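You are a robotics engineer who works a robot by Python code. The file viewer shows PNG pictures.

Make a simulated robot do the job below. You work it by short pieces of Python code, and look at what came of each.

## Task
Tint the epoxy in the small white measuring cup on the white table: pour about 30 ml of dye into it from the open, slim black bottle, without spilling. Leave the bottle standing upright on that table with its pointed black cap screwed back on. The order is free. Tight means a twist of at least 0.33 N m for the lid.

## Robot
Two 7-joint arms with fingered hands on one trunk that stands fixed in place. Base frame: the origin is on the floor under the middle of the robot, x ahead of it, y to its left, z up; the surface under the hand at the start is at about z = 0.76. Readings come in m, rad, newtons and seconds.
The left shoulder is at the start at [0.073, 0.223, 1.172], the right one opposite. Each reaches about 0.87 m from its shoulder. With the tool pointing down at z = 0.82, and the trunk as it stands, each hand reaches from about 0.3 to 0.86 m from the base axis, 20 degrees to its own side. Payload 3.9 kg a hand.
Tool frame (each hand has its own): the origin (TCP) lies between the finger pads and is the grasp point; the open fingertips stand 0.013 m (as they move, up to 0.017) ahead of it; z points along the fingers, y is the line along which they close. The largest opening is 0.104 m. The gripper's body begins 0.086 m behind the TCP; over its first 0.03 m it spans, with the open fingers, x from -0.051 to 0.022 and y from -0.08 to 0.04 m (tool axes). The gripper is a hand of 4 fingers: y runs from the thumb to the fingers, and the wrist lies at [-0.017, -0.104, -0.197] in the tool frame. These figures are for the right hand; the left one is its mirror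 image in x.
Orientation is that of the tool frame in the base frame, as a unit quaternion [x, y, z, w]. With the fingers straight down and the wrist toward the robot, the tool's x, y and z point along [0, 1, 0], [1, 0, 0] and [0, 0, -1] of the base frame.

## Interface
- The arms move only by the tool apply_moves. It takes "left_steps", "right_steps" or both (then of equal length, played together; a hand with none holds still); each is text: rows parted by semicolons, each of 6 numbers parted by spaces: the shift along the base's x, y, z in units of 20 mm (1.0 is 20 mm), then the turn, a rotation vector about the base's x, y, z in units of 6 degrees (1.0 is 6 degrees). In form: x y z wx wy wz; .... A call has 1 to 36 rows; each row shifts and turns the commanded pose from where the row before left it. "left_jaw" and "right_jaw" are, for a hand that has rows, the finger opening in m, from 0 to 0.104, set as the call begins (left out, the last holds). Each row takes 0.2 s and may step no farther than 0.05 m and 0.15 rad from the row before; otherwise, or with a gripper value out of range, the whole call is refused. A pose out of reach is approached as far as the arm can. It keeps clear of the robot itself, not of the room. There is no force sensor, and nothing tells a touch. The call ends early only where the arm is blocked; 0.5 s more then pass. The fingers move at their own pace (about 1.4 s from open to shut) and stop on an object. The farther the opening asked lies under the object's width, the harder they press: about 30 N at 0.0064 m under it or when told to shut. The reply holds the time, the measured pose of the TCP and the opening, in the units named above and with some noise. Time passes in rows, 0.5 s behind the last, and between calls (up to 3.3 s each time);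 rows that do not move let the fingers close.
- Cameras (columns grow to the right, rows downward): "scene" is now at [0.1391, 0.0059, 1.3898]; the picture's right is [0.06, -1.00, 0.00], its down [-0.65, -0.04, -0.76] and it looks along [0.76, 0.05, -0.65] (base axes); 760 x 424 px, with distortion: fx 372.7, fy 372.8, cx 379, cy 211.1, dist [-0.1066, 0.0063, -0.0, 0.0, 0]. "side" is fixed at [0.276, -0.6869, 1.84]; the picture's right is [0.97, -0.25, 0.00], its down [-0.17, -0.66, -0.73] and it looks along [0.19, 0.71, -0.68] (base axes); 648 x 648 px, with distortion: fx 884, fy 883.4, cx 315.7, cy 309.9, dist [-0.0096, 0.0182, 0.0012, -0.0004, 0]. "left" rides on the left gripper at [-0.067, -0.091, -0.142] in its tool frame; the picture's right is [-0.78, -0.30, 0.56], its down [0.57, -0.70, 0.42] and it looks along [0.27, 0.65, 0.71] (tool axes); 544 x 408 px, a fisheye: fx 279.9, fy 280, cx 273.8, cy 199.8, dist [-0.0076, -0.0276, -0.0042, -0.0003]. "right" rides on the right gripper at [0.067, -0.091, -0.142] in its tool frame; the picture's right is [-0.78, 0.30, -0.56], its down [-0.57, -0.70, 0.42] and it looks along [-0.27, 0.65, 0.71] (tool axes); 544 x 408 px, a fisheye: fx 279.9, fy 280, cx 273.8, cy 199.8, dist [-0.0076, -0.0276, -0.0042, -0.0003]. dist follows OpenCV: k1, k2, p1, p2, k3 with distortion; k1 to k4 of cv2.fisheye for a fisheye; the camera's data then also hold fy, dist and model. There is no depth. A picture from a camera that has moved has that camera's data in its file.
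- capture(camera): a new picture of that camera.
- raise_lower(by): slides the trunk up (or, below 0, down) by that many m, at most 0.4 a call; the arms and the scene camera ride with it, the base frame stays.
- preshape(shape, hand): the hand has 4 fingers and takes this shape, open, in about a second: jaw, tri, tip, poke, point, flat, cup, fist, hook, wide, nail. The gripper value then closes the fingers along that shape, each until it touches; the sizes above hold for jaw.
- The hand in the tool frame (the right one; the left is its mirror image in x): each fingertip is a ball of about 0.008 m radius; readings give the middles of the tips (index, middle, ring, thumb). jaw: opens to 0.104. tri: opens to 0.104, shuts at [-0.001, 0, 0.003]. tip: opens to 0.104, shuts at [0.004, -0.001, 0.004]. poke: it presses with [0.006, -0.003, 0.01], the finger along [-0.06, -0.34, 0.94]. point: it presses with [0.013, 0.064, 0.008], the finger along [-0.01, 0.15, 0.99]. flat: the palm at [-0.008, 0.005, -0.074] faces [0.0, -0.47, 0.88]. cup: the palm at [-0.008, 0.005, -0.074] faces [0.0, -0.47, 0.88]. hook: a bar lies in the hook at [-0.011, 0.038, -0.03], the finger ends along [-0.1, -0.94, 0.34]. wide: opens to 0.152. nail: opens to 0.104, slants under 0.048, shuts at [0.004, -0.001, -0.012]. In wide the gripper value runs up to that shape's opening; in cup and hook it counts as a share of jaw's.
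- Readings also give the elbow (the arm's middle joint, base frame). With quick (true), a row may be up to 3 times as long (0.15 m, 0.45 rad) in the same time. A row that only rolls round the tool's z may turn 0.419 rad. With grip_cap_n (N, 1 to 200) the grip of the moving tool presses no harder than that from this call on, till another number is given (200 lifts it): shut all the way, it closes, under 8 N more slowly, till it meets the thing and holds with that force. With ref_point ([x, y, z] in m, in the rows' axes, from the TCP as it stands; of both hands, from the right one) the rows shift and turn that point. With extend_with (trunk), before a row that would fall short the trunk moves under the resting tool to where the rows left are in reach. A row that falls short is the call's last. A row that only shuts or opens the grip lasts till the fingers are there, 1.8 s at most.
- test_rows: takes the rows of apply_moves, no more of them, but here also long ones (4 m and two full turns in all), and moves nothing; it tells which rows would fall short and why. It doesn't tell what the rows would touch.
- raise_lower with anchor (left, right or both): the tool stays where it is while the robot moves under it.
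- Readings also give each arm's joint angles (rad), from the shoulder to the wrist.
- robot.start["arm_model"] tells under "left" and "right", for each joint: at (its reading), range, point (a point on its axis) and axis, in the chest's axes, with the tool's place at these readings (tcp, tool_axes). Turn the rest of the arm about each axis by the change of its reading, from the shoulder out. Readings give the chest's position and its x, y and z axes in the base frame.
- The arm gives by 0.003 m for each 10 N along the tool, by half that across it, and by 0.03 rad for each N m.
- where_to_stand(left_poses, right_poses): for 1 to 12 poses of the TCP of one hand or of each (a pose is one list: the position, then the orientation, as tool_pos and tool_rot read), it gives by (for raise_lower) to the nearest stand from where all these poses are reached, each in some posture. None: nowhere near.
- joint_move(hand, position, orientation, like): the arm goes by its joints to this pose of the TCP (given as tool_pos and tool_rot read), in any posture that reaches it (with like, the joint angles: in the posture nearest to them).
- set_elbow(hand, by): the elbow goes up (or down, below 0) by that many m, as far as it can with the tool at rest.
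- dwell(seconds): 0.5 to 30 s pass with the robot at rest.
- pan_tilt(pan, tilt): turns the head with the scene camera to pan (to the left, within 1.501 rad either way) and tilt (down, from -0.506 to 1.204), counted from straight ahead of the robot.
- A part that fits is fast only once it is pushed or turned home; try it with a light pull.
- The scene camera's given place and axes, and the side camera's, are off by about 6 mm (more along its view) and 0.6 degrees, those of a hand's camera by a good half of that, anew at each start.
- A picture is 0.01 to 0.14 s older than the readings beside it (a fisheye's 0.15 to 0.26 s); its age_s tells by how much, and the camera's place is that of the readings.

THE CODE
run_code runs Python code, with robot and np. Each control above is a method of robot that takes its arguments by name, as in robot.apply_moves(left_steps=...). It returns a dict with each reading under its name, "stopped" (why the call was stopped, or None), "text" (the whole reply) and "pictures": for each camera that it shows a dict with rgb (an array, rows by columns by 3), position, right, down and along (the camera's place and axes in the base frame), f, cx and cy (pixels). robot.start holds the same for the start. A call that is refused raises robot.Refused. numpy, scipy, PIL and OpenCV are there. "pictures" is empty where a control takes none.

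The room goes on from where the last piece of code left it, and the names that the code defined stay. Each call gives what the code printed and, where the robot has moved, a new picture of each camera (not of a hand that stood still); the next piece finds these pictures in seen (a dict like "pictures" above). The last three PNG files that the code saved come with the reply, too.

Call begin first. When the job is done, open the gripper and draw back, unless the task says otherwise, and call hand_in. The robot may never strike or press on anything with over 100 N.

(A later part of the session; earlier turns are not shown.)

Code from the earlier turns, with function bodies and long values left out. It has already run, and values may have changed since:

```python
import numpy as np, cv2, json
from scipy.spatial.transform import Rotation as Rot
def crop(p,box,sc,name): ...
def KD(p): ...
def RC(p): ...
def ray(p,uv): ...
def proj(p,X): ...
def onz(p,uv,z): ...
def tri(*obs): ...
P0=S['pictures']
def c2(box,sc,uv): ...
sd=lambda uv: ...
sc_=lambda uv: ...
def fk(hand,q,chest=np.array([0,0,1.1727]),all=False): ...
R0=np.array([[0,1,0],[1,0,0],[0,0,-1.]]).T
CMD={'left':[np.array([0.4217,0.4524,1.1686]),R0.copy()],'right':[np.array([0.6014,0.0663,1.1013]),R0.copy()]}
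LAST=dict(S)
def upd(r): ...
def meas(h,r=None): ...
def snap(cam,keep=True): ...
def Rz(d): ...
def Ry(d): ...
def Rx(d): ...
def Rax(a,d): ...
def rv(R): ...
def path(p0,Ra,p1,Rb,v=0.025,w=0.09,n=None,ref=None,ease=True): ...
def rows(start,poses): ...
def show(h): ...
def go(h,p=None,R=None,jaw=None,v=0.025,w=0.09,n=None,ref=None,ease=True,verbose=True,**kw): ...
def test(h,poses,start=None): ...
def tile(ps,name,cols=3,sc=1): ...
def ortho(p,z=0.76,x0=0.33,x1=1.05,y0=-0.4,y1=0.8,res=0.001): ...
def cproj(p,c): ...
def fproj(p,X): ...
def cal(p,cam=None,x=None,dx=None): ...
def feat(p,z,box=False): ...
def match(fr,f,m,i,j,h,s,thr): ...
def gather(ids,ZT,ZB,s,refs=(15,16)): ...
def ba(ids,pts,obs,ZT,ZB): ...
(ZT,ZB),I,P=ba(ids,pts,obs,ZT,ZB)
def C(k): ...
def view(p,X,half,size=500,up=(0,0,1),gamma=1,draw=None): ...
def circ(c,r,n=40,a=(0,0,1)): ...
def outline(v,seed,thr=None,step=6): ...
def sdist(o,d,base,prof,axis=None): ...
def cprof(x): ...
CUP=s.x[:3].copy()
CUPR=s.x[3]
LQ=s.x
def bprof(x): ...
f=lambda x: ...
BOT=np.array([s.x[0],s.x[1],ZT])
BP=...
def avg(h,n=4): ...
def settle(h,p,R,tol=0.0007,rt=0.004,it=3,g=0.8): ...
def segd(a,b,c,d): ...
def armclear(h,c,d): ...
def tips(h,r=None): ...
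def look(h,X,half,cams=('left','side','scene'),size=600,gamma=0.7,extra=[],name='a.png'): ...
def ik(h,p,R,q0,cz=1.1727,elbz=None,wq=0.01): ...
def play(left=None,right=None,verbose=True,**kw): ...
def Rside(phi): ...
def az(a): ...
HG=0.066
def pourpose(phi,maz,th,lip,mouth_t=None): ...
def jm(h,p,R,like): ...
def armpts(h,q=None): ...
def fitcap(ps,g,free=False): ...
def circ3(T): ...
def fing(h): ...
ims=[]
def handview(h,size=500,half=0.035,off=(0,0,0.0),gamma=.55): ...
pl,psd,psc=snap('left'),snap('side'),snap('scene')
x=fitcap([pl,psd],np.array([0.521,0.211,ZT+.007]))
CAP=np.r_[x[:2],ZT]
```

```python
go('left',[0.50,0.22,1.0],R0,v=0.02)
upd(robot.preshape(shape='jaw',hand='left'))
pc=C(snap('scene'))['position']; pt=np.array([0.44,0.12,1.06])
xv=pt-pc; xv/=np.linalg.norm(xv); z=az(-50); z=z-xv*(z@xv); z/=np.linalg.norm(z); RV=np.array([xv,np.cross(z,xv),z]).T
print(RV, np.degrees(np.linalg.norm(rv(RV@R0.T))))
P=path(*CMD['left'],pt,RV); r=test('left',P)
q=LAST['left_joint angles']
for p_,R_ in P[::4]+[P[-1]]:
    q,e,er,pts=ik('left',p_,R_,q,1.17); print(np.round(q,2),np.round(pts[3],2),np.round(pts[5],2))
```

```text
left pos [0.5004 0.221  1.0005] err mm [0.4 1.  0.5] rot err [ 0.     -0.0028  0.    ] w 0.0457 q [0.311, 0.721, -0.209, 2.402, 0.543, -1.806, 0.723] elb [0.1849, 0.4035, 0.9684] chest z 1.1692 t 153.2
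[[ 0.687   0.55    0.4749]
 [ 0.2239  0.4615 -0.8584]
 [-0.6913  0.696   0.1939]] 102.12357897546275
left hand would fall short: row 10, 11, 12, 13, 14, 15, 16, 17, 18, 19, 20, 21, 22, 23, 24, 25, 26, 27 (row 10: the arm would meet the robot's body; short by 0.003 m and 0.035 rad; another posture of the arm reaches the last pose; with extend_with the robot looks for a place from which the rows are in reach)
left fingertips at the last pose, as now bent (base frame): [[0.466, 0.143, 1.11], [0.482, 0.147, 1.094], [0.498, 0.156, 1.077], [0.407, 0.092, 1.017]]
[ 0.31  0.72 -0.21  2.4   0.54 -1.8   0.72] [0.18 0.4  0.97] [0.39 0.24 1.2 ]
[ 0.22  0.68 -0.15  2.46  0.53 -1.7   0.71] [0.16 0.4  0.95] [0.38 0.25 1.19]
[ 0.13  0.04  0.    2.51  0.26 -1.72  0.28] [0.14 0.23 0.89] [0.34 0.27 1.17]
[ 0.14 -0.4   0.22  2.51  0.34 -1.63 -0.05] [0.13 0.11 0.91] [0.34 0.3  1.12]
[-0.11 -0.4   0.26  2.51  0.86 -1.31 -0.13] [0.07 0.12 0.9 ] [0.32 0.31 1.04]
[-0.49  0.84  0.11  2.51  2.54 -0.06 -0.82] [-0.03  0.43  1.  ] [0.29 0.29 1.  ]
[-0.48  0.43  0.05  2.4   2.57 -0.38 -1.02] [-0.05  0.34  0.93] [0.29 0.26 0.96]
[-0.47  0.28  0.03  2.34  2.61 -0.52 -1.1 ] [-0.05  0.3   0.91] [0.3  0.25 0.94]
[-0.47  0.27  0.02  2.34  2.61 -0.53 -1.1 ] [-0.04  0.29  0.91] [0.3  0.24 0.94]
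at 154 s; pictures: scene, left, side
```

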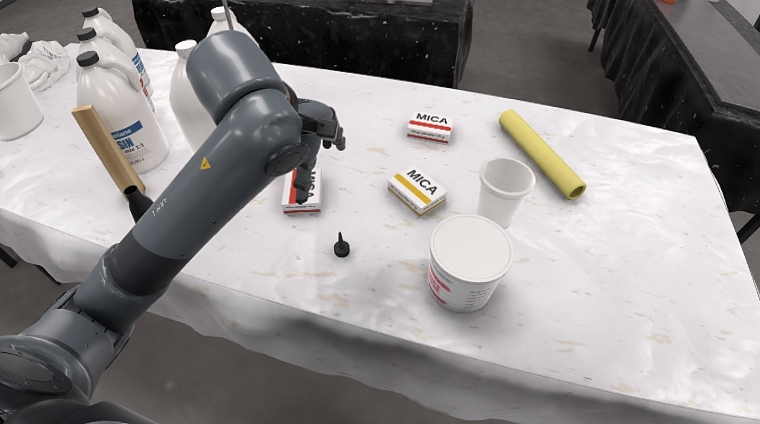

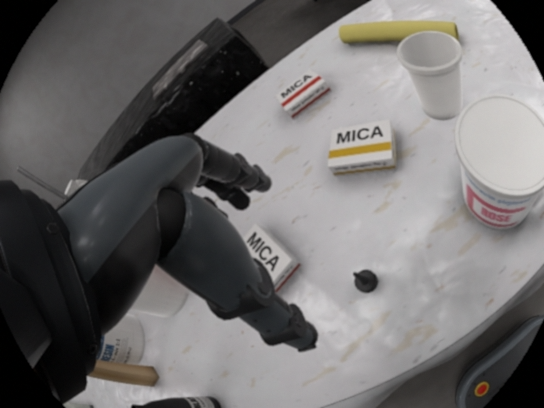

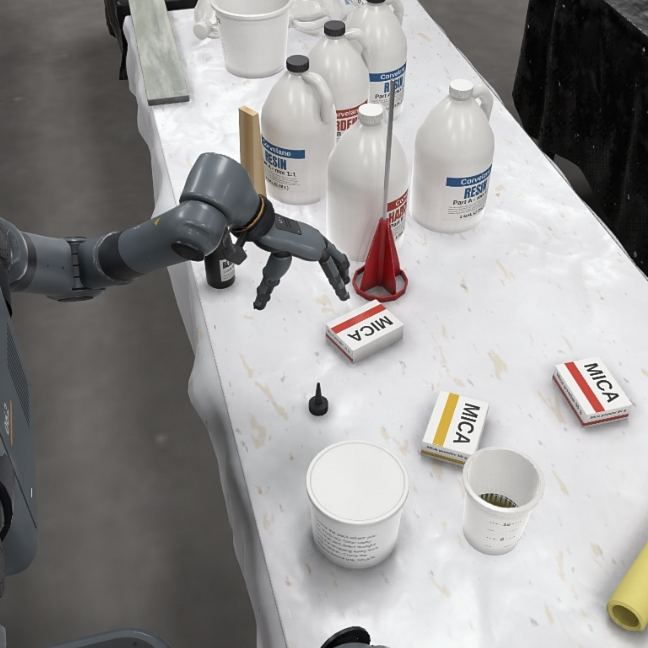

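```python
pt=np.array([0.54,0.14,1.0]); pc=C(15)['position']
xv=pt-pc; xv/=np.linalg.norm(xv); y=np.array([1,0,0.]); y=y-xv*(y@xv); y/=np.linalg.norm(y); RV=np.array([xv,y,np.cross(xv,y)]).T
P=path(*CMD['left'],pt,RV); r=test('left',P)
if 'every row' in r['text']:
    play(left=P); ims=[]
    for w in (0.104,0.052,0.035):
        go('left',jaw=w,n=5,verbose=False); print(LAST['left_fingertips'])
        p=snap('side'); pos,R=meas('left')
        ims.append(view(C(p),pos+R@[0,0,-0.035],0.085,650,up=-R[:,2],gamma=.7,draw=[tips('left'),circ(pos,0.026,a=R[:,0]),circ(pos+R@[0,0,-0.03],0.026,n=16,a=R[:,0])]))
    tile(ims,'a.png')
```

```text
every row is in reach
left fingertips at the last pose, as now bent (base frame): [[0.595, 0.121, 1.015], [0.6, 0.136, 0.999], [0.606, 0.155, 0.984], [0.481, 0.149, 0.99]]
left pos [0.5396 0.1397 1.0006] err mm [-0.4 -0.3  0.6] rot err [-0.0012  0.0003 -0.0001] w 0.1041 q [0.175, 0.363, 0.058, 2.22, 0.995, -1.36, 0.524] elb [0.1527, 0.3249, 0.9101] chest z 1.1692 t 157.6
[[-0.0123, 0.0588, 0.0025], [0.0117, 0.0592, 0.004], [0.0351, 0.0592, 0.0001], [0.0004, -0.0596, 0.0006]]
[[-0.0099, 0.0326, 0.0037], [0.0111, 0.0331, 0.004], [0.0312, 0.0336, 0.0008], [0.0001, -0.0341, 0.0022]]
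[[-0.0092, 0.025, 0.0044], [0.0118, 0.0253, 0.0043], [0.0316, 0.0266, 0.0015], [0.0002, -0.0258, 0.0027]]
at 163 s; pictures: scene, left, side, a.png
```

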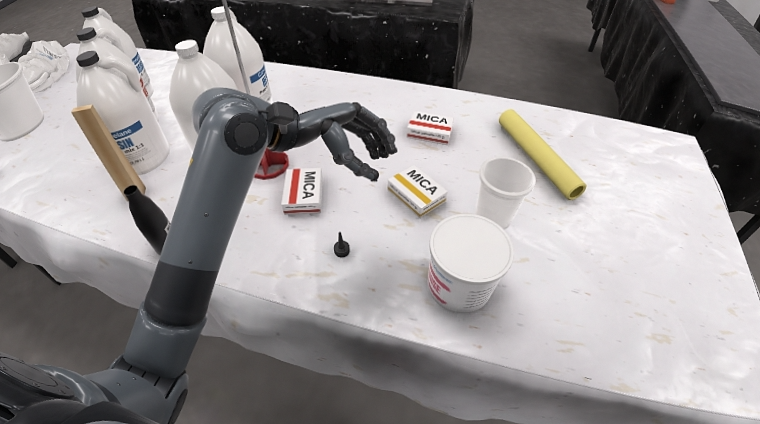

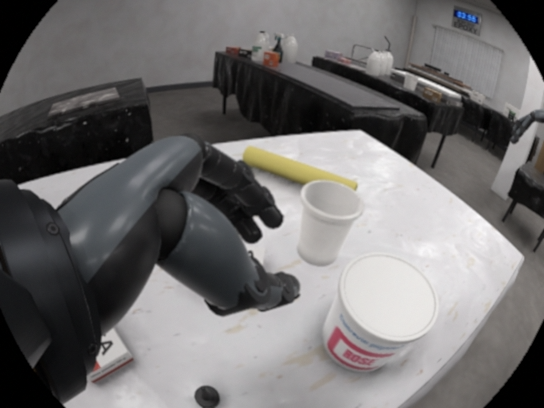

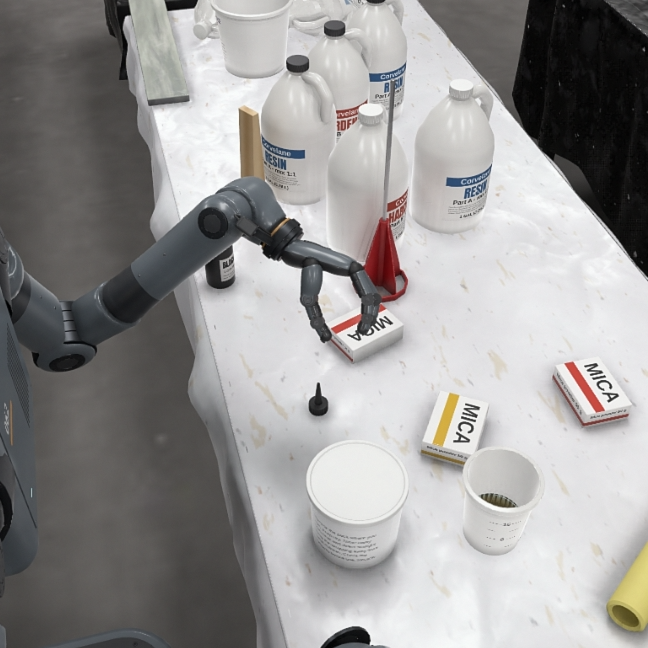

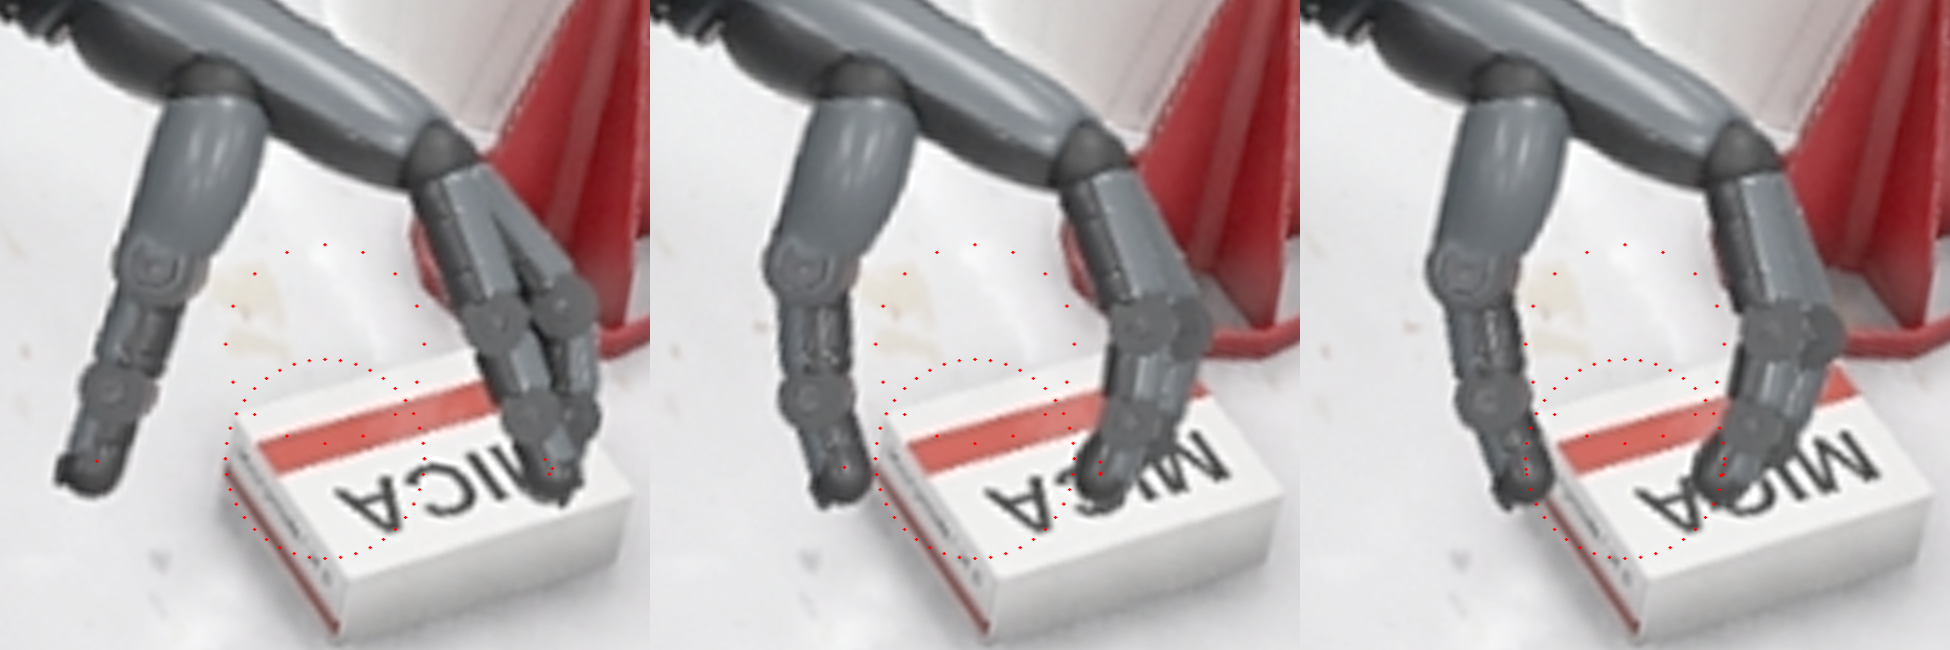

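```python
PHI=-20; RG=Rside(PHI); DEP=0.022
TG=BOT+[0,0,HG]+DEP*az(PHI)-0.001*az(PHI+90); TPRE=TG-0.11*az(PHI)
def chain(start,wps,**k):
    P=[];s=start
    for w in wps: P+=path(s[0],s[1],w[0],w[1],**k); s=(np.array(w[0],float),w[1])
    return P
W=[([0.54,0.26,1.02],Rside(-40)),([0.42,0.46,1.03],Rside(-25)),(np.r_[TPRE[:2],1.02],RG),(TPRE,RG),(TG,RG)]
P=chain(CMD['left'],W,v=0.05,w=0.15,ease=False); print(len(P),TG,TPRE); r=test('left',P)
q=LAST['left_joint angles']
for p_,R_ in P[::2]+[P[-1]]:
    q,e,er,pts=ik('left',p_,R_,q,1.17); print(np.round(p_,2),np.round(q,2),np.round(pts[3],2),np.round(pts[5],2))
```

```text
25 [0.4478 0.5528 0.825 ] [0.3444 0.5904 0.825 ]
every row is in reach
left fingertips at the last pose, as now bent (base frame): [[0.46, 0.575, 0.834], [0.46, 0.575, 0.814], [0.458, 0.577, 0.793], [0.442, 0.527, 0.825]]
[0.54 0.15 1.  ] [ 0.1   0.31  0.1   2.26  0.96 -1.29  0.55] [0.13 0.31 0.9 ] [0.42 0.32 1.1 ]
[0.54 0.18 1.01] [-0.02  0.17  0.15  2.32  0.88 -1.15  0.61] [0.09 0.28 0.89] [0.39 0.33 1.07]
[0.54 0.21 1.01] [-0.12  0.01  0.17  2.37  0.78 -1.01  0.68] [0.06 0.23 0.88] [0.36 0.33 1.04]
[0.54 0.23 1.02] [-0.19 -0.17  0.17  2.39  0.66 -0.87  0.75] [0.05 0.18 0.88] [0.34 0.32 1.02]
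[0.54 0.26 1.02] [-0.22 -0.39  0.17  2.41  0.53 -0.75  0.82] [0.05 0.12 0.9 ] [0.32 0.31 1.  ]
[0.49 0.34 1.02] [-0.3  -0.3   0.35  2.5   0.68 -0.76  0.86] [0.02 0.15 0.89] [0.27 0.36 1.01]
[0.44 0.42 1.03] [-0.4  -0.14  0.54  2.51  0.86 -0.7   0.95] [-0.02  0.19  0.89] [0.22 0.42 1.01]
[0.4  0.49 1.03] [-0.46 -0.04  0.76  2.45  1.1  -0.67  0.93] [-0.04  0.23  0.9 ] [0.18 0.48 1.01]
[0.36 0.56 1.02] [-0.48  0.06  0.94  2.33  1.35 -0.69  0.83] [-0.06  0.26  0.91] [0.14 0.53 1.01]
[0.34 0.59 0.97] [-0.45  0.05  1.02  2.15  1.55 -0.73  0.59] [-0.05  0.26  0.91] [0.12 0.56 0.95]
[0.34 0.59 0.87] [-0.35 -0.02  1.06  1.9   1.72 -0.81  0.21] [-0.02  0.24  0.89] [0.12 0.56 0.86]
[0.38 0.58 0.83] [-0.26 -0.03  1.04  1.75  1.73 -0.8   0.05] [0.01 0.24 0.89] [0.16 0.55 0.81]
[0.45 0.55 0.83] [-0.16 -0.05  0.93  1.75  1.6  -0.68  0.08] [0.04 0.23 0.88] [0.23 0.52 0.81]
[0.45 0.55 0.83] [-0.16 -0.05  0.93  1.75  1.6  -0.68  0.08] [0.04 0.23 0.88] [0.23 0.52 0.81]
at 163 s; pictures: scene, side
```

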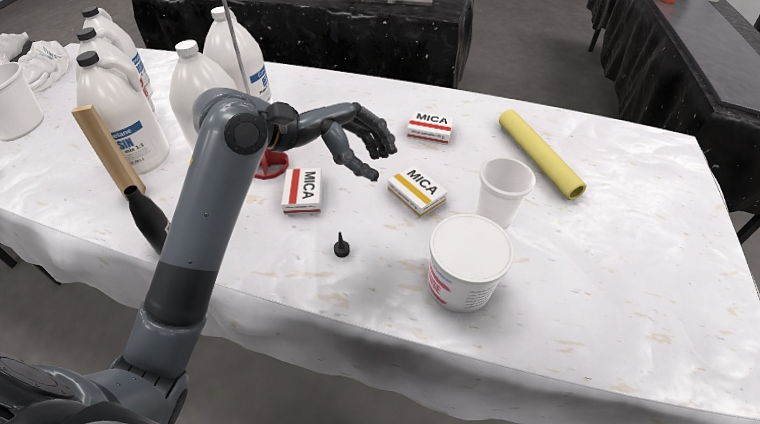

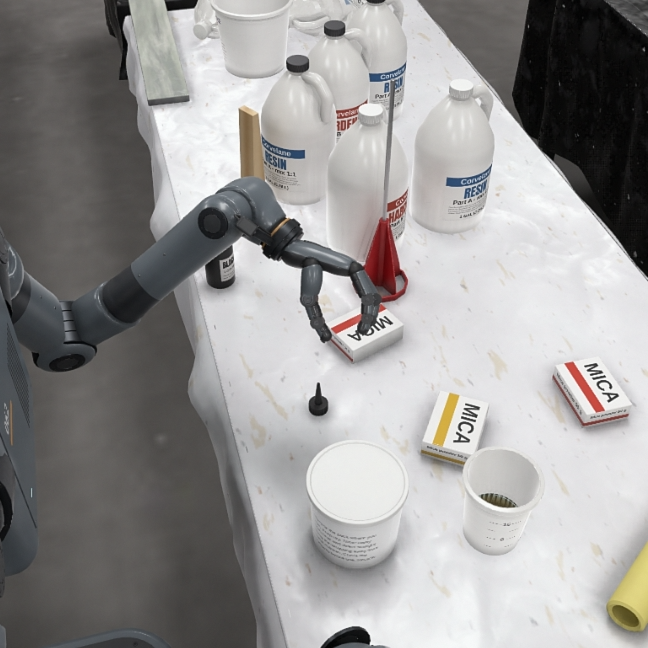

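```python
go('left',*W[0],jaw=0.104)
go('left',*W[1])
go('left',*W[2])
go('left',np.r_[TPRE[:2],0.93],RG,v=0.015)
```

```text
left pos [0.5405 0.2608 1.0202] err mm [0.5 0.8 0.2] rot err [ 0.0022 -0.0023 -0.0004] w 0.1004 q [-0.328, 0.052, -0.024, 2.351, 0.239, -0.468, 1.412] elb [0.0, 0.2345, 0.887] chest z 1.1693 t 167.4
left pos [0.4201 0.4604 1.0286] err mm [ 0.1  0.4 -1.4] rot err [0.0003 0.0014 0.0002] w 0.1004 q [-0.752, 0.347, 0.387, 2.405, 0.422, -0.19, 1.74] elb [-0.1234, 0.3145, 0.9668] chest z 1.1696 t 170.7
left pos [0.3448 0.5914 1.0205] err mm [0.4 1.  0.5] rot err [ 0.0033  0.0023 -0.0063] w 0.1004 q [-1.028, 0.623, 0.588, 2.147, 0.672, 0.171, 1.868] elb [-0.1668, 0.3714, 1.0577] chest z 1.1696 t 173.2
left pos [0.3446 0.5911 0.9285] err mm [ 0.2  0.7 -1.5] rot err [ 0.0033  0.0023 -0.0036] w 0.1004 q [-0.904, 0.586, 0.394, 1.932, 0.552, 0.332, 1.838] elb [-0.1408, 0.3666, 1.0249] chest z 1.1712 t 175.3
at 175 s; pictures: scene, left, side
```

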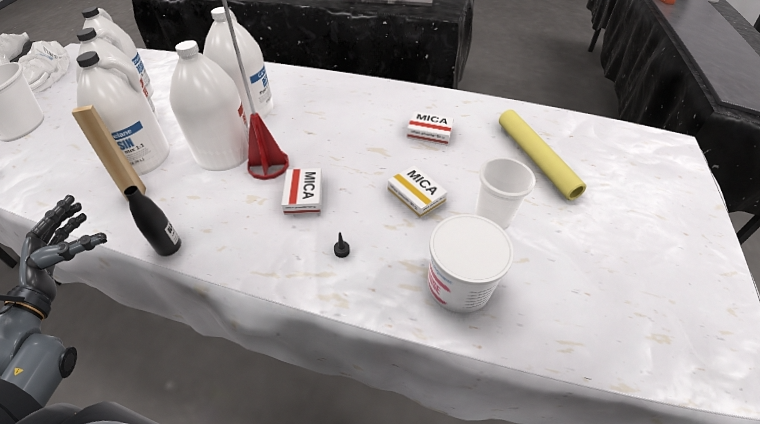

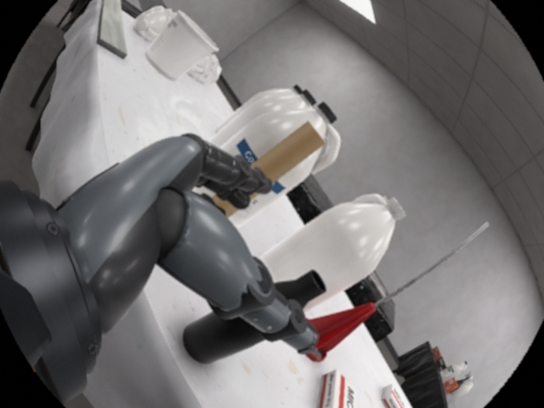

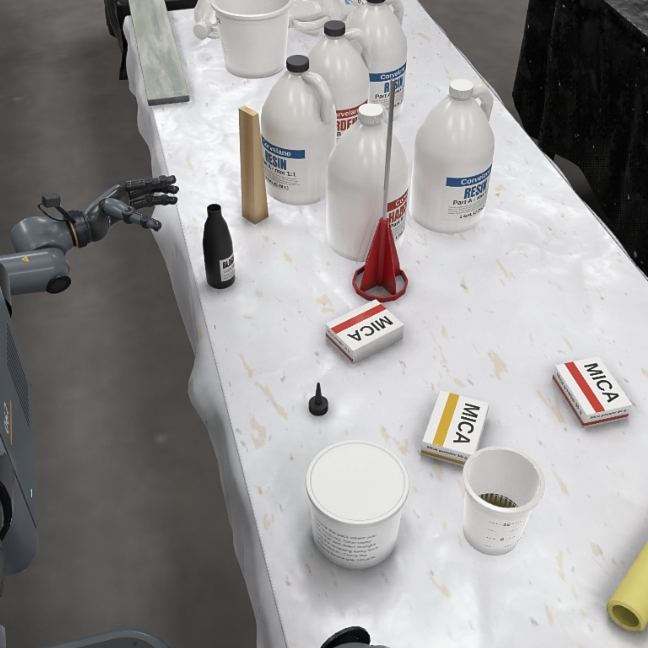

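```python
print('tub',tri((C(15),(358,480)),(C(16),(471,249)),(C(11),(202,247))))
print('tub rim',onz(C(15),(408,480),.878),onz(C(15),(306,480),.878))
print('mixer',tri((C(15),(386,218)),(C(16),(255,115))),'top',tri((C(15),(393,81)),(cal(P0['scene'],'scene'),(116.5,75))))
print('jug',tri((C(15),(371,109)),(C(16),(187,45))),'stick',tri((C(15),(248,110)),(C(16),(83,109))))
OBST={'cup':(CUP[0],CUP[1],0.056,0.889),'tub':(0.52,-0.022,0.075,0.88),'micaY':(0.715,0.115,0.065,0.795),'micaR':(0.62,0.355,0.065,0.795),'cap':(CAP[0],CAP[1],0.016,0.82),
 'mixer':(0.705,0.47,0.055,0.89),'shaft':(0.705,0.47,0.008,1.18),'jug':(0.72,0.61,0.085,1.06),'stick':(0.525,0.715,0.03,1.0),'tube':(0.85,-0.2,0.06,0.805)}
def handspheres(h,opening=0.04):
    s=1 if h=='left' else -1; o=opening/2
    L=[]
    for x in(-0.011,0.011,0.033): L+=[(s*x,o+0.008,0.003,0.011),(s*x,o+0.02,-0.02,0.014),(s*x,0.047+o*.2,-0.04,0.014),(s*x,0.033,-0.07,0.016),(s*x,0,-0.095,0.02),(s*x,-0.035,-0.11,0.02)]
    L+=[(0,-o-0.008,0.003,0.011),(0,-o-0.016,-0.018,0.013),(-s*.005,-0.038-o*.15,-0.05,0.015),(-s*.01,-0.035,-0.08,0.02)]
    L+=[(s*0.017,-0.06,-0.135,0.042),(s*0.017,-0.104,-0.197,0.062),(-s*0.067,-0.091,-0.142,0.028),(-s*0.04,-0.09,-0.155,0.025)]
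    return np.array(L)
BAX=np.array([0,0.001,-DEP]); BDIR=np.array([-1.,0,0])
def clear(h,p,R,bottle=True,q=None,skip=(),opening=0.04):
    Hs=handspheres(h,opening); X=p+Hs[:,:3]@R.T; r=Hs[:,3]; nm=['hand%d'%i for i in range(len(r))]
    if bottle:
        B=np.vstack([circ(BAX+BDIR*(hh-HG),np.interp(hh,*np.array(BP).T),12,BDIR) for hh in np.linspace(0,0.1675,30)]); X=np.vstack([X,p+B@R.T]); r=np.r_[r,np.zeros(len(B))]; nm+=['bottle']*len(B)
    if q is not None:
        pos,Rm,pts,ax=armpts(h,q); e=pts[5]+0.06*ax[5]*(1 if h=='left' else 1)
        F=np.array([pts[4]+(e-pts[4])*s for s in np.linspace(0,1,6)]+[pts[3]]); X=np.vstack([X,F]); r=np.r_[r,np.full(6,0.045),0.07]; nm+=['arm']*7
    out={}
    for k,(x,y,rr,zt) in OBST.items():
        if k in skip: continue
        a=np.hypot(X[:,0]-x,X[:,1]-y)-rr; b=X[:,2]-zt
        d=np.where((a>0)&(b>0),np.hypot(a,b),np.maximum(a,b))-r; i=np.argmin(d); out[k]=(round(float(d[i]),3),nm[i])
    a=0.35-X[:,0]; b=X[:,2]-ZT; d=np.where((a>0)&(b>0),np.hypot(a,b),np.maximum(a,b))-r; i=np.argmin(d); out['table']=(round(float(d[i]),3),nm[i])
    return sorted(out.items(),key=lambda t:t[1][0])[:3]
PP,MAZ=-60,-105
def lipz(th): return np.interp(th,[0,15,30,45,60,70,80,90,120],[1.08,1.07,1.04,1.0,0.957,0.935,0.921,0.914,0.912])
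def lipoff(th): return np.interp(th,[0,30,120],[0.05,0.014,0.014])
def ppose(th):
    m=az(MAZ); lip=np.r_[CUP[:2],lipz(th)]-m*lipoff(th)
    T=Rax(np.cross([0,0,1],m),th)
    # bottle-upright tool attitude, corrected for the bottle's lean in the hand
    Rb=Rside(PP); u=Rb@BDIR; c=np.cross(u,[0,0,1]); Rb=Rot.from_rotvec(c).as_matrix()@Rb
    R=T@Rb; mc=lip-T@(m*0.012)
    return mc-R@(BAX+BDIR*(0.1675-HG)),R
q=[0.1,0.3,-0.2,1.7,0.3,-0.4,1.0]
for th in (0,15,30,45,60,70,80,90,100,110):
    p,R=ppose(th); q,e,er,pts=ik('left',p,R,q,1.17); print(th,p,np.round(q,2),np.round(pts[5],2),clear('left',p,R,q=q))
```

```text
tub (array([ 0.5124, -0.024 ,  0.8785]), [0.0028, 0.0021, 0.0013])
tub rim [ 0.5792 -0.0387  0.878 ] [ 0.4483 -0.0039  0.878 ]
mixer (array([0.7164, 0.4771, 0.9063]), [0.0022, 0.0022]) top (array([0.7102, 0.4711, 1.1781]), [0.001, 0.001])
jug (array([0.7228, 0.6039, 1.0512]), [0.0006, 0.0006]) stick (array([0.529 , 0.7337, 1.0048]), [0.001, 0.001])
0 [ 0.727  -0.0306  0.9785] [ 0.38 -0.27 -0.13  1.45  0.24 -0.3   1.15] [0.54 0.09 0.96] [('cup', (0.024, 'bottle')), ('tub', (0.027, 'hand23')), ('cap', (0.117, 'hand23'))]
15 [ 0.7292 -0.0224  0.9709] [ 0.39 -0.21 -0.17  1.46  0.14 -0.33  1.07] [0.54 0.1  0.97] [('cup', (0.019, 'bottle')), ('tub', (0.041, 'hand23')), ('cap', (0.119, 'hand23'))]
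30 [ 0.731  -0.0158  0.95  ] [ 0.4  -0.15 -0.21  1.43  0.04 -0.32  0.97] [0.54 0.1  0.97] [('cup', (0.026, 'bottle')), ('tub', (0.039, 'arm')), ('micaY', (0.1, 'bottle'))]
45 [0.7366 0.0052 0.9252] [ 0.4  -0.07 -0.25  1.39 -0.03 -0.3   0.88] [0.55 0.12 0.96] [('cup', (0.013, 'hand18')), ('tub', (0.028, 'arm')), ('micaY', (0.079, 'bottle'))]
60 [0.741  0.0216 0.9026] [ 0.4  -0.02 -0.28  1.35 -0.15 -0.28  0.78] [0.55 0.12 0.95] [('tub', (0.014, 'arm')), ('cup', (0.022, 'hand18')), ('micaY', (0.069, 'bottle'))]
70 [0.7431 0.0295 0.8963] [ 0.41 -0.01 -0.29  1.33 -0.25 -0.28  0.72] [0.55 0.12 0.95] [('tub', (0.009, 'arm')), ('cup', (0.019, 'bottle')), ('micaY', (0.072, 'bottle'))]
80 [0.7445 0.0346 0.8992] [ 0.41  0.   -0.31  1.34 -0.34 -0.31  0.66] [0.55 0.12 0.96] [('tub', (0.011, 'arm')), ('cup', (0.016, 'bottle')), ('micaY', (0.073, 'hand18'))]
90 [0.7451 0.0368 0.9097] [ 0.43  0.02 -0.34  1.35 -0.43 -0.35  0.6 ] [0.54 0.11 0.97] [('cup', (0.017, 'bottle')), ('tub', (0.018, 'arm')), ('micaY', (0.082, 'hand18'))]
100 [0.7449 0.036  0.9268] [ 0.45  0.05 -0.39  1.38 -0.49 -0.42  0.54] [0.54 0.1  0.99] [('cup', (0.024, 'bottle')), ('tub', (0.028, 'arm')), ('micaY', (0.099, 'hand18'))]
110 [0.7439 0.0323 0.9434] [ 0.48  0.08 -0.44  1.4  -0.55 -0.49  0.47] [0.54 0.08 1.01] [('cup', (0.024, 'bottle')), ('tub', (0.036, 'arm')), ('micaY', (0.117, 'hand18'))]
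at 175 s; pictures: none, as the robot has not moved
```

```python
OBST.update({'tub':(0.513,-0.023,0.072,0.881),'mixer':(0.715,0.475,0.055,0.91),'shaft':(0.713,0.473,0.008,1.18),'jug':(0.723,0.604,0.085,1.06),'stick':(0.527,0.72,0.035,1.01)})
PP,MAZ=-70,-106
def lipz(th): return np.interp(th,[0,15,30,45,60,70,80,90,120],[1.10,1.09,1.06,1.015,0.965,0.94,0.924,0.916,0.912])
q=[0.1,0.3,-0.2,1.7,0.3,-0.4,1.0]
for th in (0,15,30,45,60,70,80,90,100,110):
    p,R=ppose(th); q,e,er,pts=ik('left',p,R,q,1.17); print(th,p,np.round(q,2),np.round(pts[5],2),clear('left',p,R,q=q))
CARRY=[(np.r_[TG[:2],0.96],RG),([0.52,0.36,0.99],Rside(-42)),([0.62,0.16,1.0],Rside(-60)),ppose(0)]
Wd=[(np.r_[TPRE[:2],1.02],RG),(np.r_[TG[:2],1.02],RG)]+CARRY[1:]
P=chain(CMD['left'],Wd,v=0.07,w=0.3,ease=False)+[ppose(t) for t in range(10,111,10)]; print(len(P)); r=test('left',P)
```

```text
0 [ 0.7245 -0.0323  0.9985] [ 0.45  0.   -0.27  1.5   0.58 -0.37  1.17] [0.56 0.12 0.98] [('cup', (0.044, 'bottle')), ('tub', (0.064, 'hand23')), ('cap', (0.121, 'hand23'))]
15 [ 0.7269 -0.0242  0.9903] [ 0.48  0.06 -0.31  1.51  0.46 -0.43  1.1 ] [0.56 0.13 1.  ] [('cup', (0.037, 'bottle')), ('tub', (0.082, 'arm')), ('table', (0.132, 'arm'))]
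30 [ 0.7288 -0.0173  0.9689] [ 0.49  0.11 -0.36  1.5   0.35 -0.46  1.02] [0.56 0.13 1.  ] [('cup', (0.036, 'bottle')), ('tub', (0.078, 'arm')), ('micaY', (0.119, 'bottle'))]
45 [0.7349 0.0039 0.9387] [ 0.5   0.18 -0.41  1.46  0.27 -0.46  0.92] [0.56 0.14 1.  ] [('cup', (0.027, 'hand18')), ('tub', (0.07, 'arm')), ('micaY', (0.093, 'bottle'))]
60 [0.7397 0.0206 0.9087] [ 0.5   0.21 -0.46  1.41  0.13 -0.45  0.84] [0.56 0.14 0.98] [('cup', (0.023, 'hand18')), ('tub', (0.052, 'arm')), ('micaY', (0.076, 'bottle'))]
70 [0.7421 0.0288 0.8993] [ 0.51  0.22 -0.48  1.4   0.02 -0.47  0.79] [0.56 0.13 0.99] [('cup', (0.023, 'bottle')), ('tub', (0.045, 'arm')), ('micaY', (0.077, 'bottle'))]
80 [0.7436 0.0342 0.9001] [ 0.52  0.23 -0.51  1.4  -0.09 -0.52  0.75] [0.56 0.12 0.99] [('cup', (0.018, 'bottle')), ('tub', (0.043, 'arm')), ('micaY', (0.077, 'hand18'))]
90 [0.7443 0.0368 0.9096] [ 0.55  0.24 -0.55  1.41 -0.18 -0.58  0.7 ] [0.56 0.11 1.01] [('cup', (0.019, 'bottle')), ('tub', (0.048, 'arm')), ('micaY', (0.085, 'hand18'))]
100 [0.7442 0.0364 0.926 ] [ 0.58  0.26 -0.59  1.43 -0.25 -0.66  0.65] [0.55 0.09 1.03] [('cup', (0.025, 'bottle')), ('tub', (0.057, 'arm')), ('micaY', (0.102, 'hand18'))]
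110 [0.7433 0.033  0.942 ] [ 0.62  0.27 -0.65  1.44 -0.32 -0.74  0.59] [0.55 0.07 1.04] [('cup', (0.024, 'bottle')), ('tub', (0.062, 'arm')), ('micaY', (0.118, 'hand18'))]
26
every row is in reach
left fingertips at the last pose, as now bent (base frame): [[0.783, -0.001, 0.967], [0.792, 0.019, 0.976], [0.795, 0.04, 0.986], [0.701, 0.058, 0.908]]
at 175 s; pictures: scene, side
```

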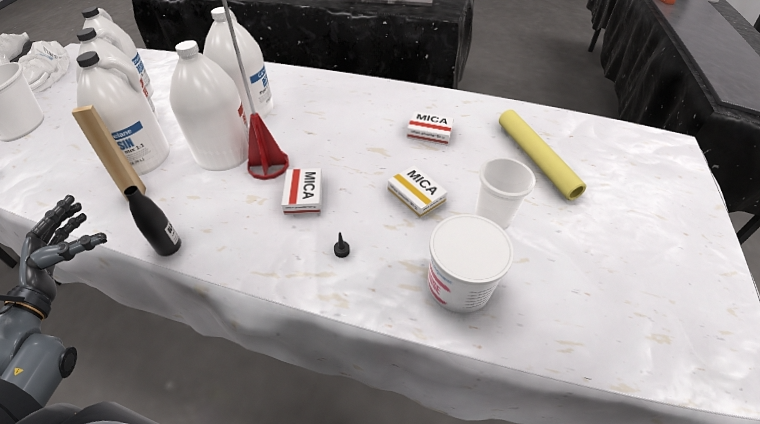

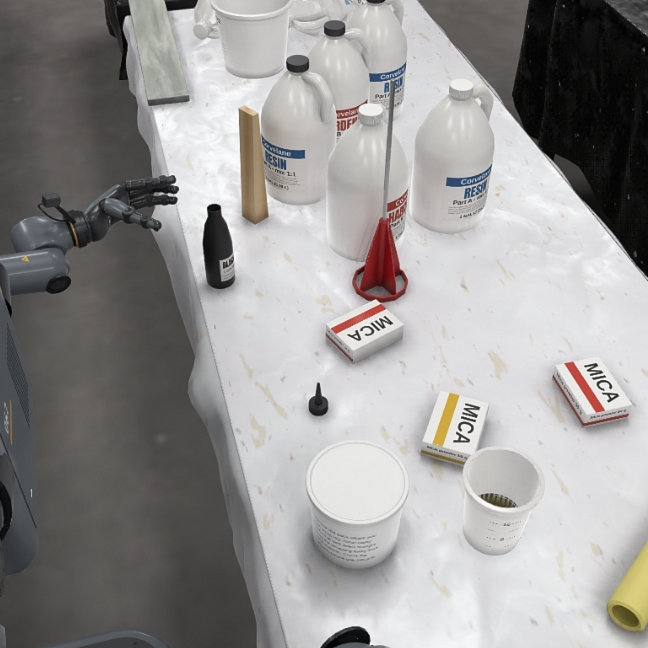

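```python
def rep(h='left',bottle=True,**k):
    p,R=meas(h); print('   clear',clear(h,p,R,bottle,q=LAST[h+'_joint angles'],**k))
go('left',*Wd[0],jaw=0.04)
for w_ in Wd[1:]:
    go('left',*w_); rep()
for th in (30,60):
    play(left=[ppose(t) for t in np.linspace(th-30,th,9)[1:]]); rep()
```

```text
left pos [0.3442 0.5904 1.0195] err mm [-0.2  0.  -0.5] rot err [ 0.0005  0.0028 -0.0063] w 0.0367 q [-1.016, 0.607, 0.581, 2.136, 0.59, 0.171, 1.932] elb [-0.165, 0.3656, 1.0564] chest z 1.1712 t 177.0
left pos [0.4481 0.5537 1.0196] err mm [ 0.3  0.9 -0.4] rot err [-0.0009  0.003   0.0006] w 0.0389 q [-0.6, 0.487, 0.487, 2.138, 0.463, -0.162, 1.808] elb [-0.0784, 0.3591, 0.9558] chest z 1.1712 t 178.9
   clear [('stick', (0.095, 'hand8')), ('jug', (0.168, 'hand0')), ('table', (0.195, 'bottle'))]
left pos [0.5225 0.3593 0.9907] err mm [ 2.5 -0.7  0.7] rot err [-0.0002 -0.0045  0.0028] w 0.0389 q [-0.471, 0.543, 0.112, 2.197, 0.456, -0.133, 1.686] elb [-0.0404, 0.3716, 0.9404] chest z 1.1712 t 181.8
   clear [('micaR', (0.132, 'bottle')), ('mixer', (0.134, 'hand13')), ('table', (0.156, 'hand23'))]
left pos [0.6202 0.1608 1.0002] err mm [0.2 0.8 0.2] rot err [-0.0024  0.0014 -0.0016] w 0.0389 q [-0.009, 0.473, -0.25, 2.023, 0.4, -0.284, 1.644] elb [0.0945, 0.3489, 0.9084] chest z 1.1697 t 185.1
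   clear [('cap', (0.123, 'hand22')), ('tub', (0.14, 'bottle')), ('micaY', (0.143, 'bottle'))]
left pos [ 0.7242 -0.0322  0.9983] err mm [-0.3  0.1 -0.2] rot err [-0.002  -0.0003  0.0029] w 0.0389 q [0.482, 0.136, -0.426, 1.468, 0.384, -0.248, 1.529] elb [0.2343, 0.2347, 0.9261] chest z 1.1697 t 188.2
   clear [('cup', (0.043, 'bottle')), ('tub', (0.056, 'arm')), ('cap', (0.12, 'hand23'))]
left pos [ 0.7295 -0.0171  0.9676] err mm [ 0.7  0.2 -1.3] rot err [-0.0041 -0.0006 -0.001 ] w 0.0389 q [0.541, 0.295, -0.548, 1.466, 0.199, -0.347, 1.408] elb [0.254, 0.2756, 0.9442] chest z 1.1699 t 190.3
   clear [('cup', (0.035, 'bottle')), ('tub', (0.061, 'arm')), ('micaY', (0.118, 'bottle'))]
left pos [0.7396 0.0209 0.9068] err mm [-0.1  0.3 -1.9] rot err [ 0.0001 -0.0017  0.0018] w 0.0389 q [0.564, 0.374, -0.641, 1.388, -0.01, -0.384, 1.208] elb [0.2564, 0.2928, 0.9517] chest z 1.1698 t 192.4
   clear [('cup', (0.023, 'hand18')), ('tub', (0.039, 'arm')), ('micaY', (0.074, 'bottle'))]
at 192 s; pictures: scene, left, side
```

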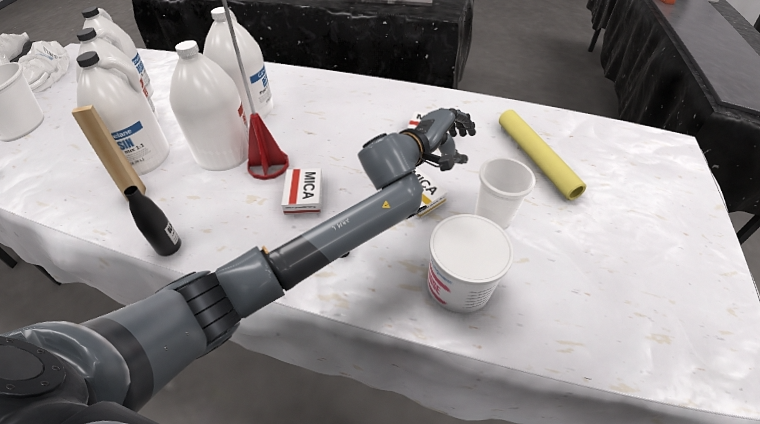

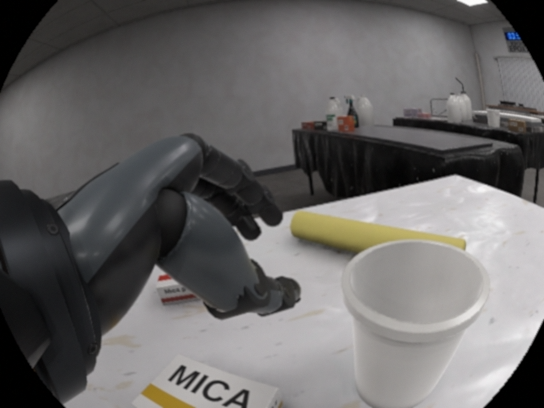

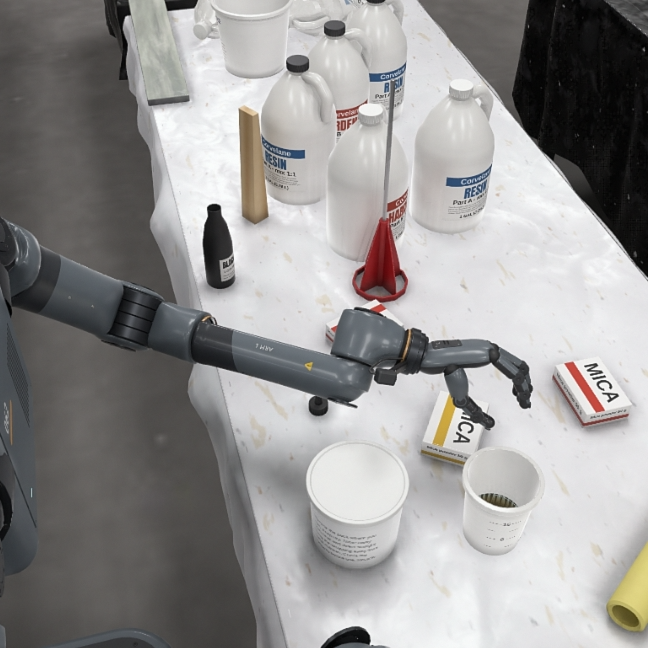

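```python
pL60=snap('left'); psd=snap('side'); psc=snap('scene')
play(left=[ppose(t) for t in np.linspace(60,80,7)[1:]]); rep()
pL80=snap('left'); psd=snap('side'); psc=snap('scene')
pos,Rm,pts,ax=armpts('left')
dr=[pts[5]+ax[5]*s for s in np.arange(0,0.121,0.02)]
tile([view(C(p),pts[5],0.16,700,gamma=.7,draw=[dr,circ([0.513,-0.023,.879],.068)]) for p in (psd,psc)],'a.png',cols=2)
# hand-camera mount from data
pr_=C(snap('right')); p_,R_=meas('right'); CT=R_.T@(pr_['position']-p_); CR=RC(pr_)@R_   # rows: cam axes in tool frame
print(CT,CR)
def campose(p,R):
    q=dict(pr_); q['position']=p+R@CT; q['right'],q['down'],q['along']=CR@R.T; return q
LH=[]
for th in (0,15,30,45,60,70,80,90,100,110):
    p,R=ppose(th); Hs=handspheres('left'); LH.append(np.c_[p+Hs[:,:3]@R.T,Hs[:,3]])
    LH.append([np.r_[p+R@(BAX+BDIR*(hh-HG)),0.026] for hh in (0,.05,.1,.15,.165)])
LH.append([np.r_[pts[5]+0.07*ax[5],0.05]]); LH=np.vstack(LH)
res=[]
for a in (-10,5,20,35,50,65):
  for el in (56,60):
    for dist in (0.23,0.26):
      F=np.r_[CUP[:2],0.795]+0.04*az(a); d=np.cos(np.radians(el))*az(a)-[0,0,np.sin(np.radians(el))]; c=F-dist*d
      for yaw in range(-60,50,10):
        for pit in (-30,-20,-10,0,10):
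          for rol in (-30,-15,0,15):
            R=Rz(yaw)@Ry(pit)@Rx(rol)@R0; p=c-R@CT; cp=campose(p,R)
            uv=fproj(cp,np.vstack([circ(CUP,0.054,8),F]))
            if uv[:,0].min()<15 or uv[:,0].max()>265 or uv[:,1].min()<30 or uv[:,1].max()>340 or np.hypot(*(uv-[274,200]).T).max()>255: continue
            Hs=handspheres('right',0.02); X=p+Hs[:,:3]@R.T
            dl=(np.linalg.norm(X[:,None]-LH[None,:,:3],axis=2)-Hs[:,3:4]-LH[None,:,3]).min()
            cl=clear('right',p,R,False,opening=0.02)[0][1][0]
            wr=p+R@[-0.017,-0.104,-0.197]; ds=np.linalg.norm(wr-[0.07,-0.2,1.17])
            if ds<0.61: res.append((min(dl,cl+0.02),dl,cl,a,el,dist,yaw,pit,rol,ds,uv[-1],p,R))
res.sort(key=lambda t:-t[0])
for dist in (0.23,0.26):
    for t in [t for t in res if t[5]==dist][:5]: print(np.round(t[:10],3),t[10],t[11])
```

```text
left pos [0.7458 0.0347 0.8988] err mm [ 2.2  0.5 -1.3] rot err [-0.0055  0.002   0.0021] w 0.0389 q [0.611, 0.421, -0.724, 1.384, -0.166, -0.485, 1.121] elb [0.2651, 0.3013, 0.9633] chest z 1.17 t 194.0
   clear [('cup', (0.018, 'bottle')), ('tub', (0.036, 'arm')), ('micaY', (0.075, 'hand18'))]
[ 0.0661 -0.0919 -0.1424] [[-0.7764  0.2944 -0.5573]
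 [-0.5713 -0.7022  0.4249]
 [-0.2662  0.6483  0.7134]]
[ 0.05   0.052  0.03  35.    56.     0.23  10.     0.     0.     0.576] [128.5554 159.213 ] [ 0.7303 -0.1708  0.8433]
[ 0.042  0.049  0.022 20.    56.     0.23   0.     0.     0.     0.551] [141.3853 163.1845] [ 0.7095 -0.1673  0.8433]
[ 0.04   0.04   0.021 35.    60.     0.23  10.    10.     0.     0.594] [151.8952 138.5855] [ 0.7157 -0.1676  0.838 ]
[ 0.04   0.04   0.025 35.    60.     0.23  10.     0.     0.     0.585] [123.505  179.0166] [ 0.7414 -0.163   0.8518]
[  0.04    0.049   0.02   20.     56.      0.23  -30.     10.     15.      0.518] [130.431  165.3266] [ 0.6592 -0.1564  0.8174]
[  0.064   0.073   0.044  50.     56.      0.26  -10.     10.     15.      0.557] [105.4457 176.1889] [ 0.6911 -0.1892  0.8423]
[ 0.062  0.073  0.042 50.    56.     0.26  20.     0.     0.     0.591] [115.5344 156.2632] [ 0.7421 -0.1823  0.8682]
[  0.06    0.07    0.04   35.     56.      0.26   10.    -10.      0.      0.549] [100.8797 199.7729] [ 0.7395 -0.1764  0.8863]
[ 0.059  0.059  0.039 65.    60.     0.26   0.    10.    15.     0.6  ] [103.5301 200.8966] [ 0.7265 -0.1794  0.8519]
[ 0.058  0.073  0.038 50.    56.     0.26   0.     0.    15.     0.568] [109.494  206.0457] [ 0.725  -0.1786  0.8559]
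at 194 s; pictures: scene, left, side, a.png
```

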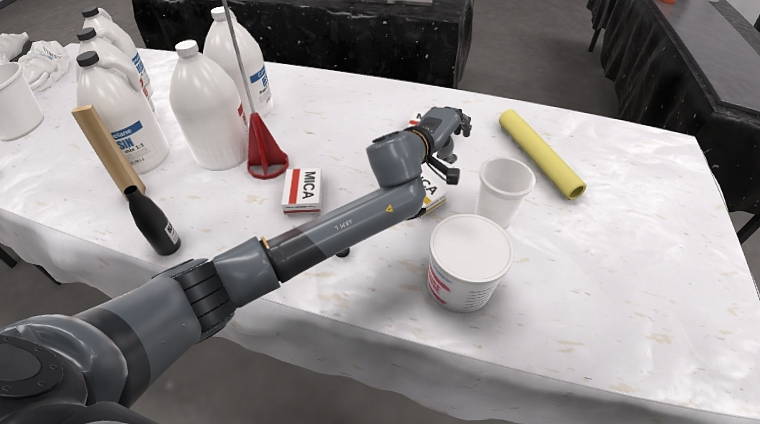

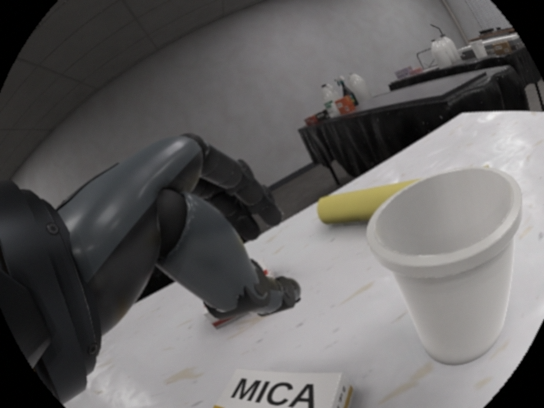

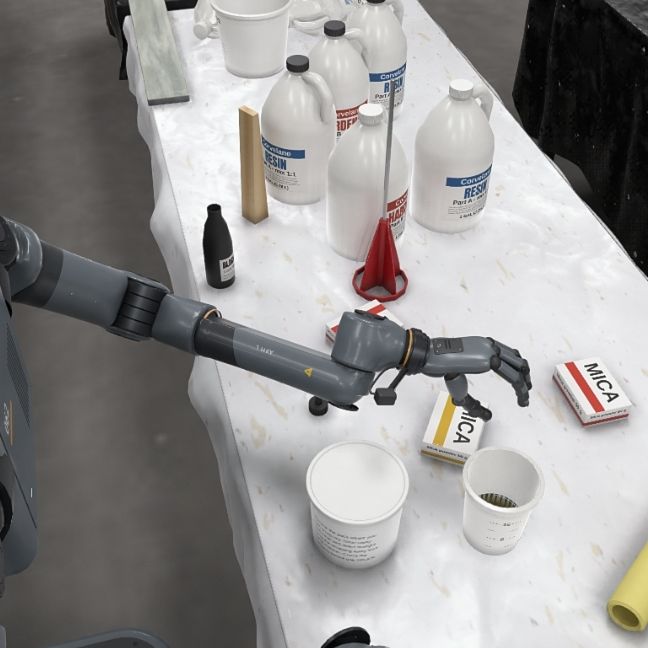

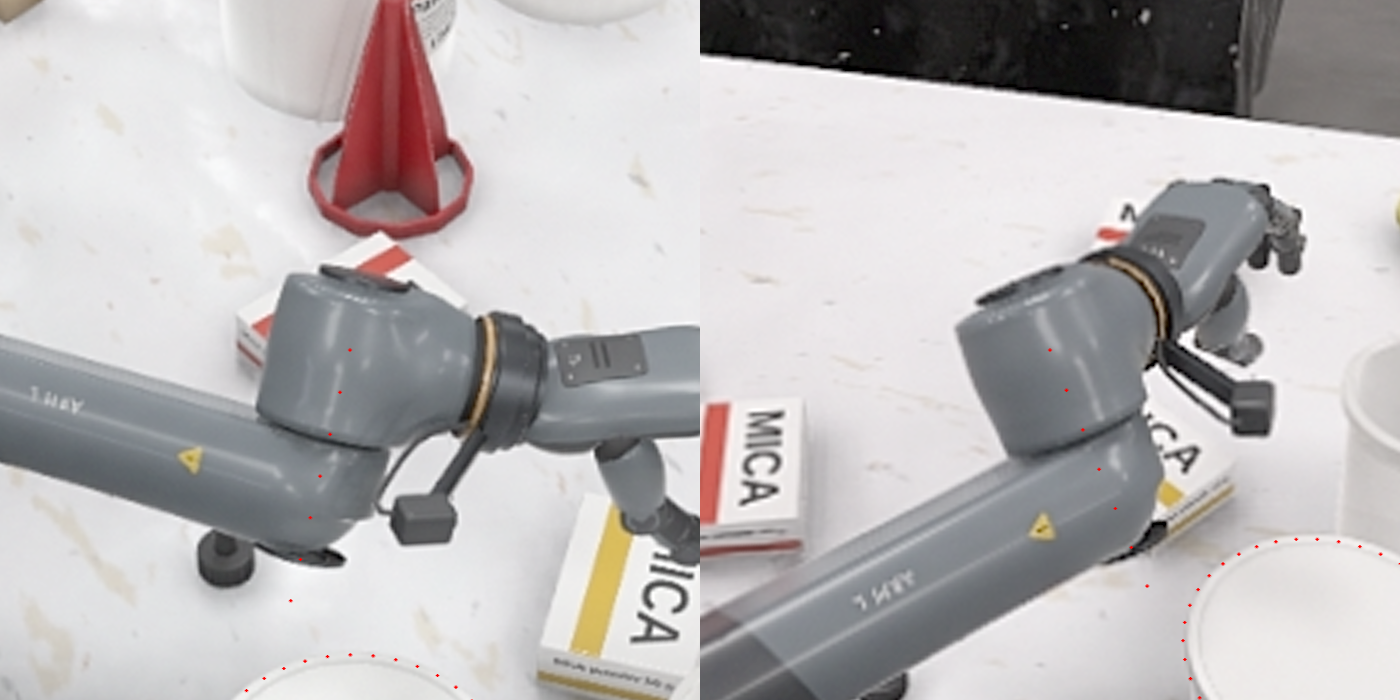

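```python
ROBS=Rz(10)@Ry(-10)@R0; POBS=np.array([0.738,-0.178,0.888])
Wr=[([0.66,-0.30,1.0],Rz(5)@Ry(-5)@R0),(POBS+[0,-0.05,0.03],ROBS),(POBS,ROBS)]
r=test('right',chain(CMD['right'],Wr,v=0.05,ease=False))
if 'every row' in r['text']:
    go('right',*Wr[0],jaw=0.015); rep('right',False,opening=0.02)
    go('right',*Wr[1],v=0.02); rep('right',False,opening=0.02)
    go('right',*Wr[2],v=0.01); rep('right',False,opening=0.02)
    robot.dwell(seconds=0.5)
    p=snap('right'); tile([view(C(p),np.r_[CUP[:2],0.84],0.075,900,draw=[circ(CUP,CUPR),circ(LQ[:3],LQ[3])])],'a.png',cols=1)
```

```text
every row is in reach
right fingertips at the last pose, as now bent (base frame): [[0.794, -0.156, 0.895], [0.799, -0.178, 0.895], [0.802, -0.202, 0.899], [0.68, -0.188, 0.877]]
right pos [ 0.6594 -0.2999  1.0005] err mm [-0.6  0.1  0.5] rot err [-0.001  -0.0006  0.0019] w 0.0125 q [0.607, 1.012, -0.379, 1.822, 0.845, -1.267, 0.536] elb [0.2316, -0.445, 1.0654] chest z 1.1701 t 197.3
   clear [('cup', (0.185, 'hand0')), ('tube', (0.225, 'hand0')), ('table', (0.226, 'hand18'))]
right pos [ 0.7381 -0.2265  0.9186] err mm [0.1 1.5 0.6] rot err [ 0.0033  0.0029 -0.0037] w 0.0125 q [0.724, 0.747, -0.586, 1.494, 0.649, -0.993, 0.485] elb [0.2788, -0.3825, 1.0324] chest z 1.1701 t 199.7
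   clear [('cup', (0.089, 'hand0')), ('tube', (0.109, 'hand0')), ('table', (0.143, 'hand18'))]
right pos [ 0.7397 -0.1777  0.8883] err mm [1.7 0.3 0.3] rot err [0.0028 0.0028 0.0019] w 0.0125 q [0.73, 0.641, -0.649, 1.45, 0.532, -0.969, 0.56] elb [0.2871, -0.3516, 1.0151] chest z 1.1701 t 201.8
   clear [('cup', (0.041, 'hand0')), ('tube', (0.077, 'hand12')), ('table', (0.112, 'hand18'))]
at 202 s; pictures: scene, right, side, a.png
```

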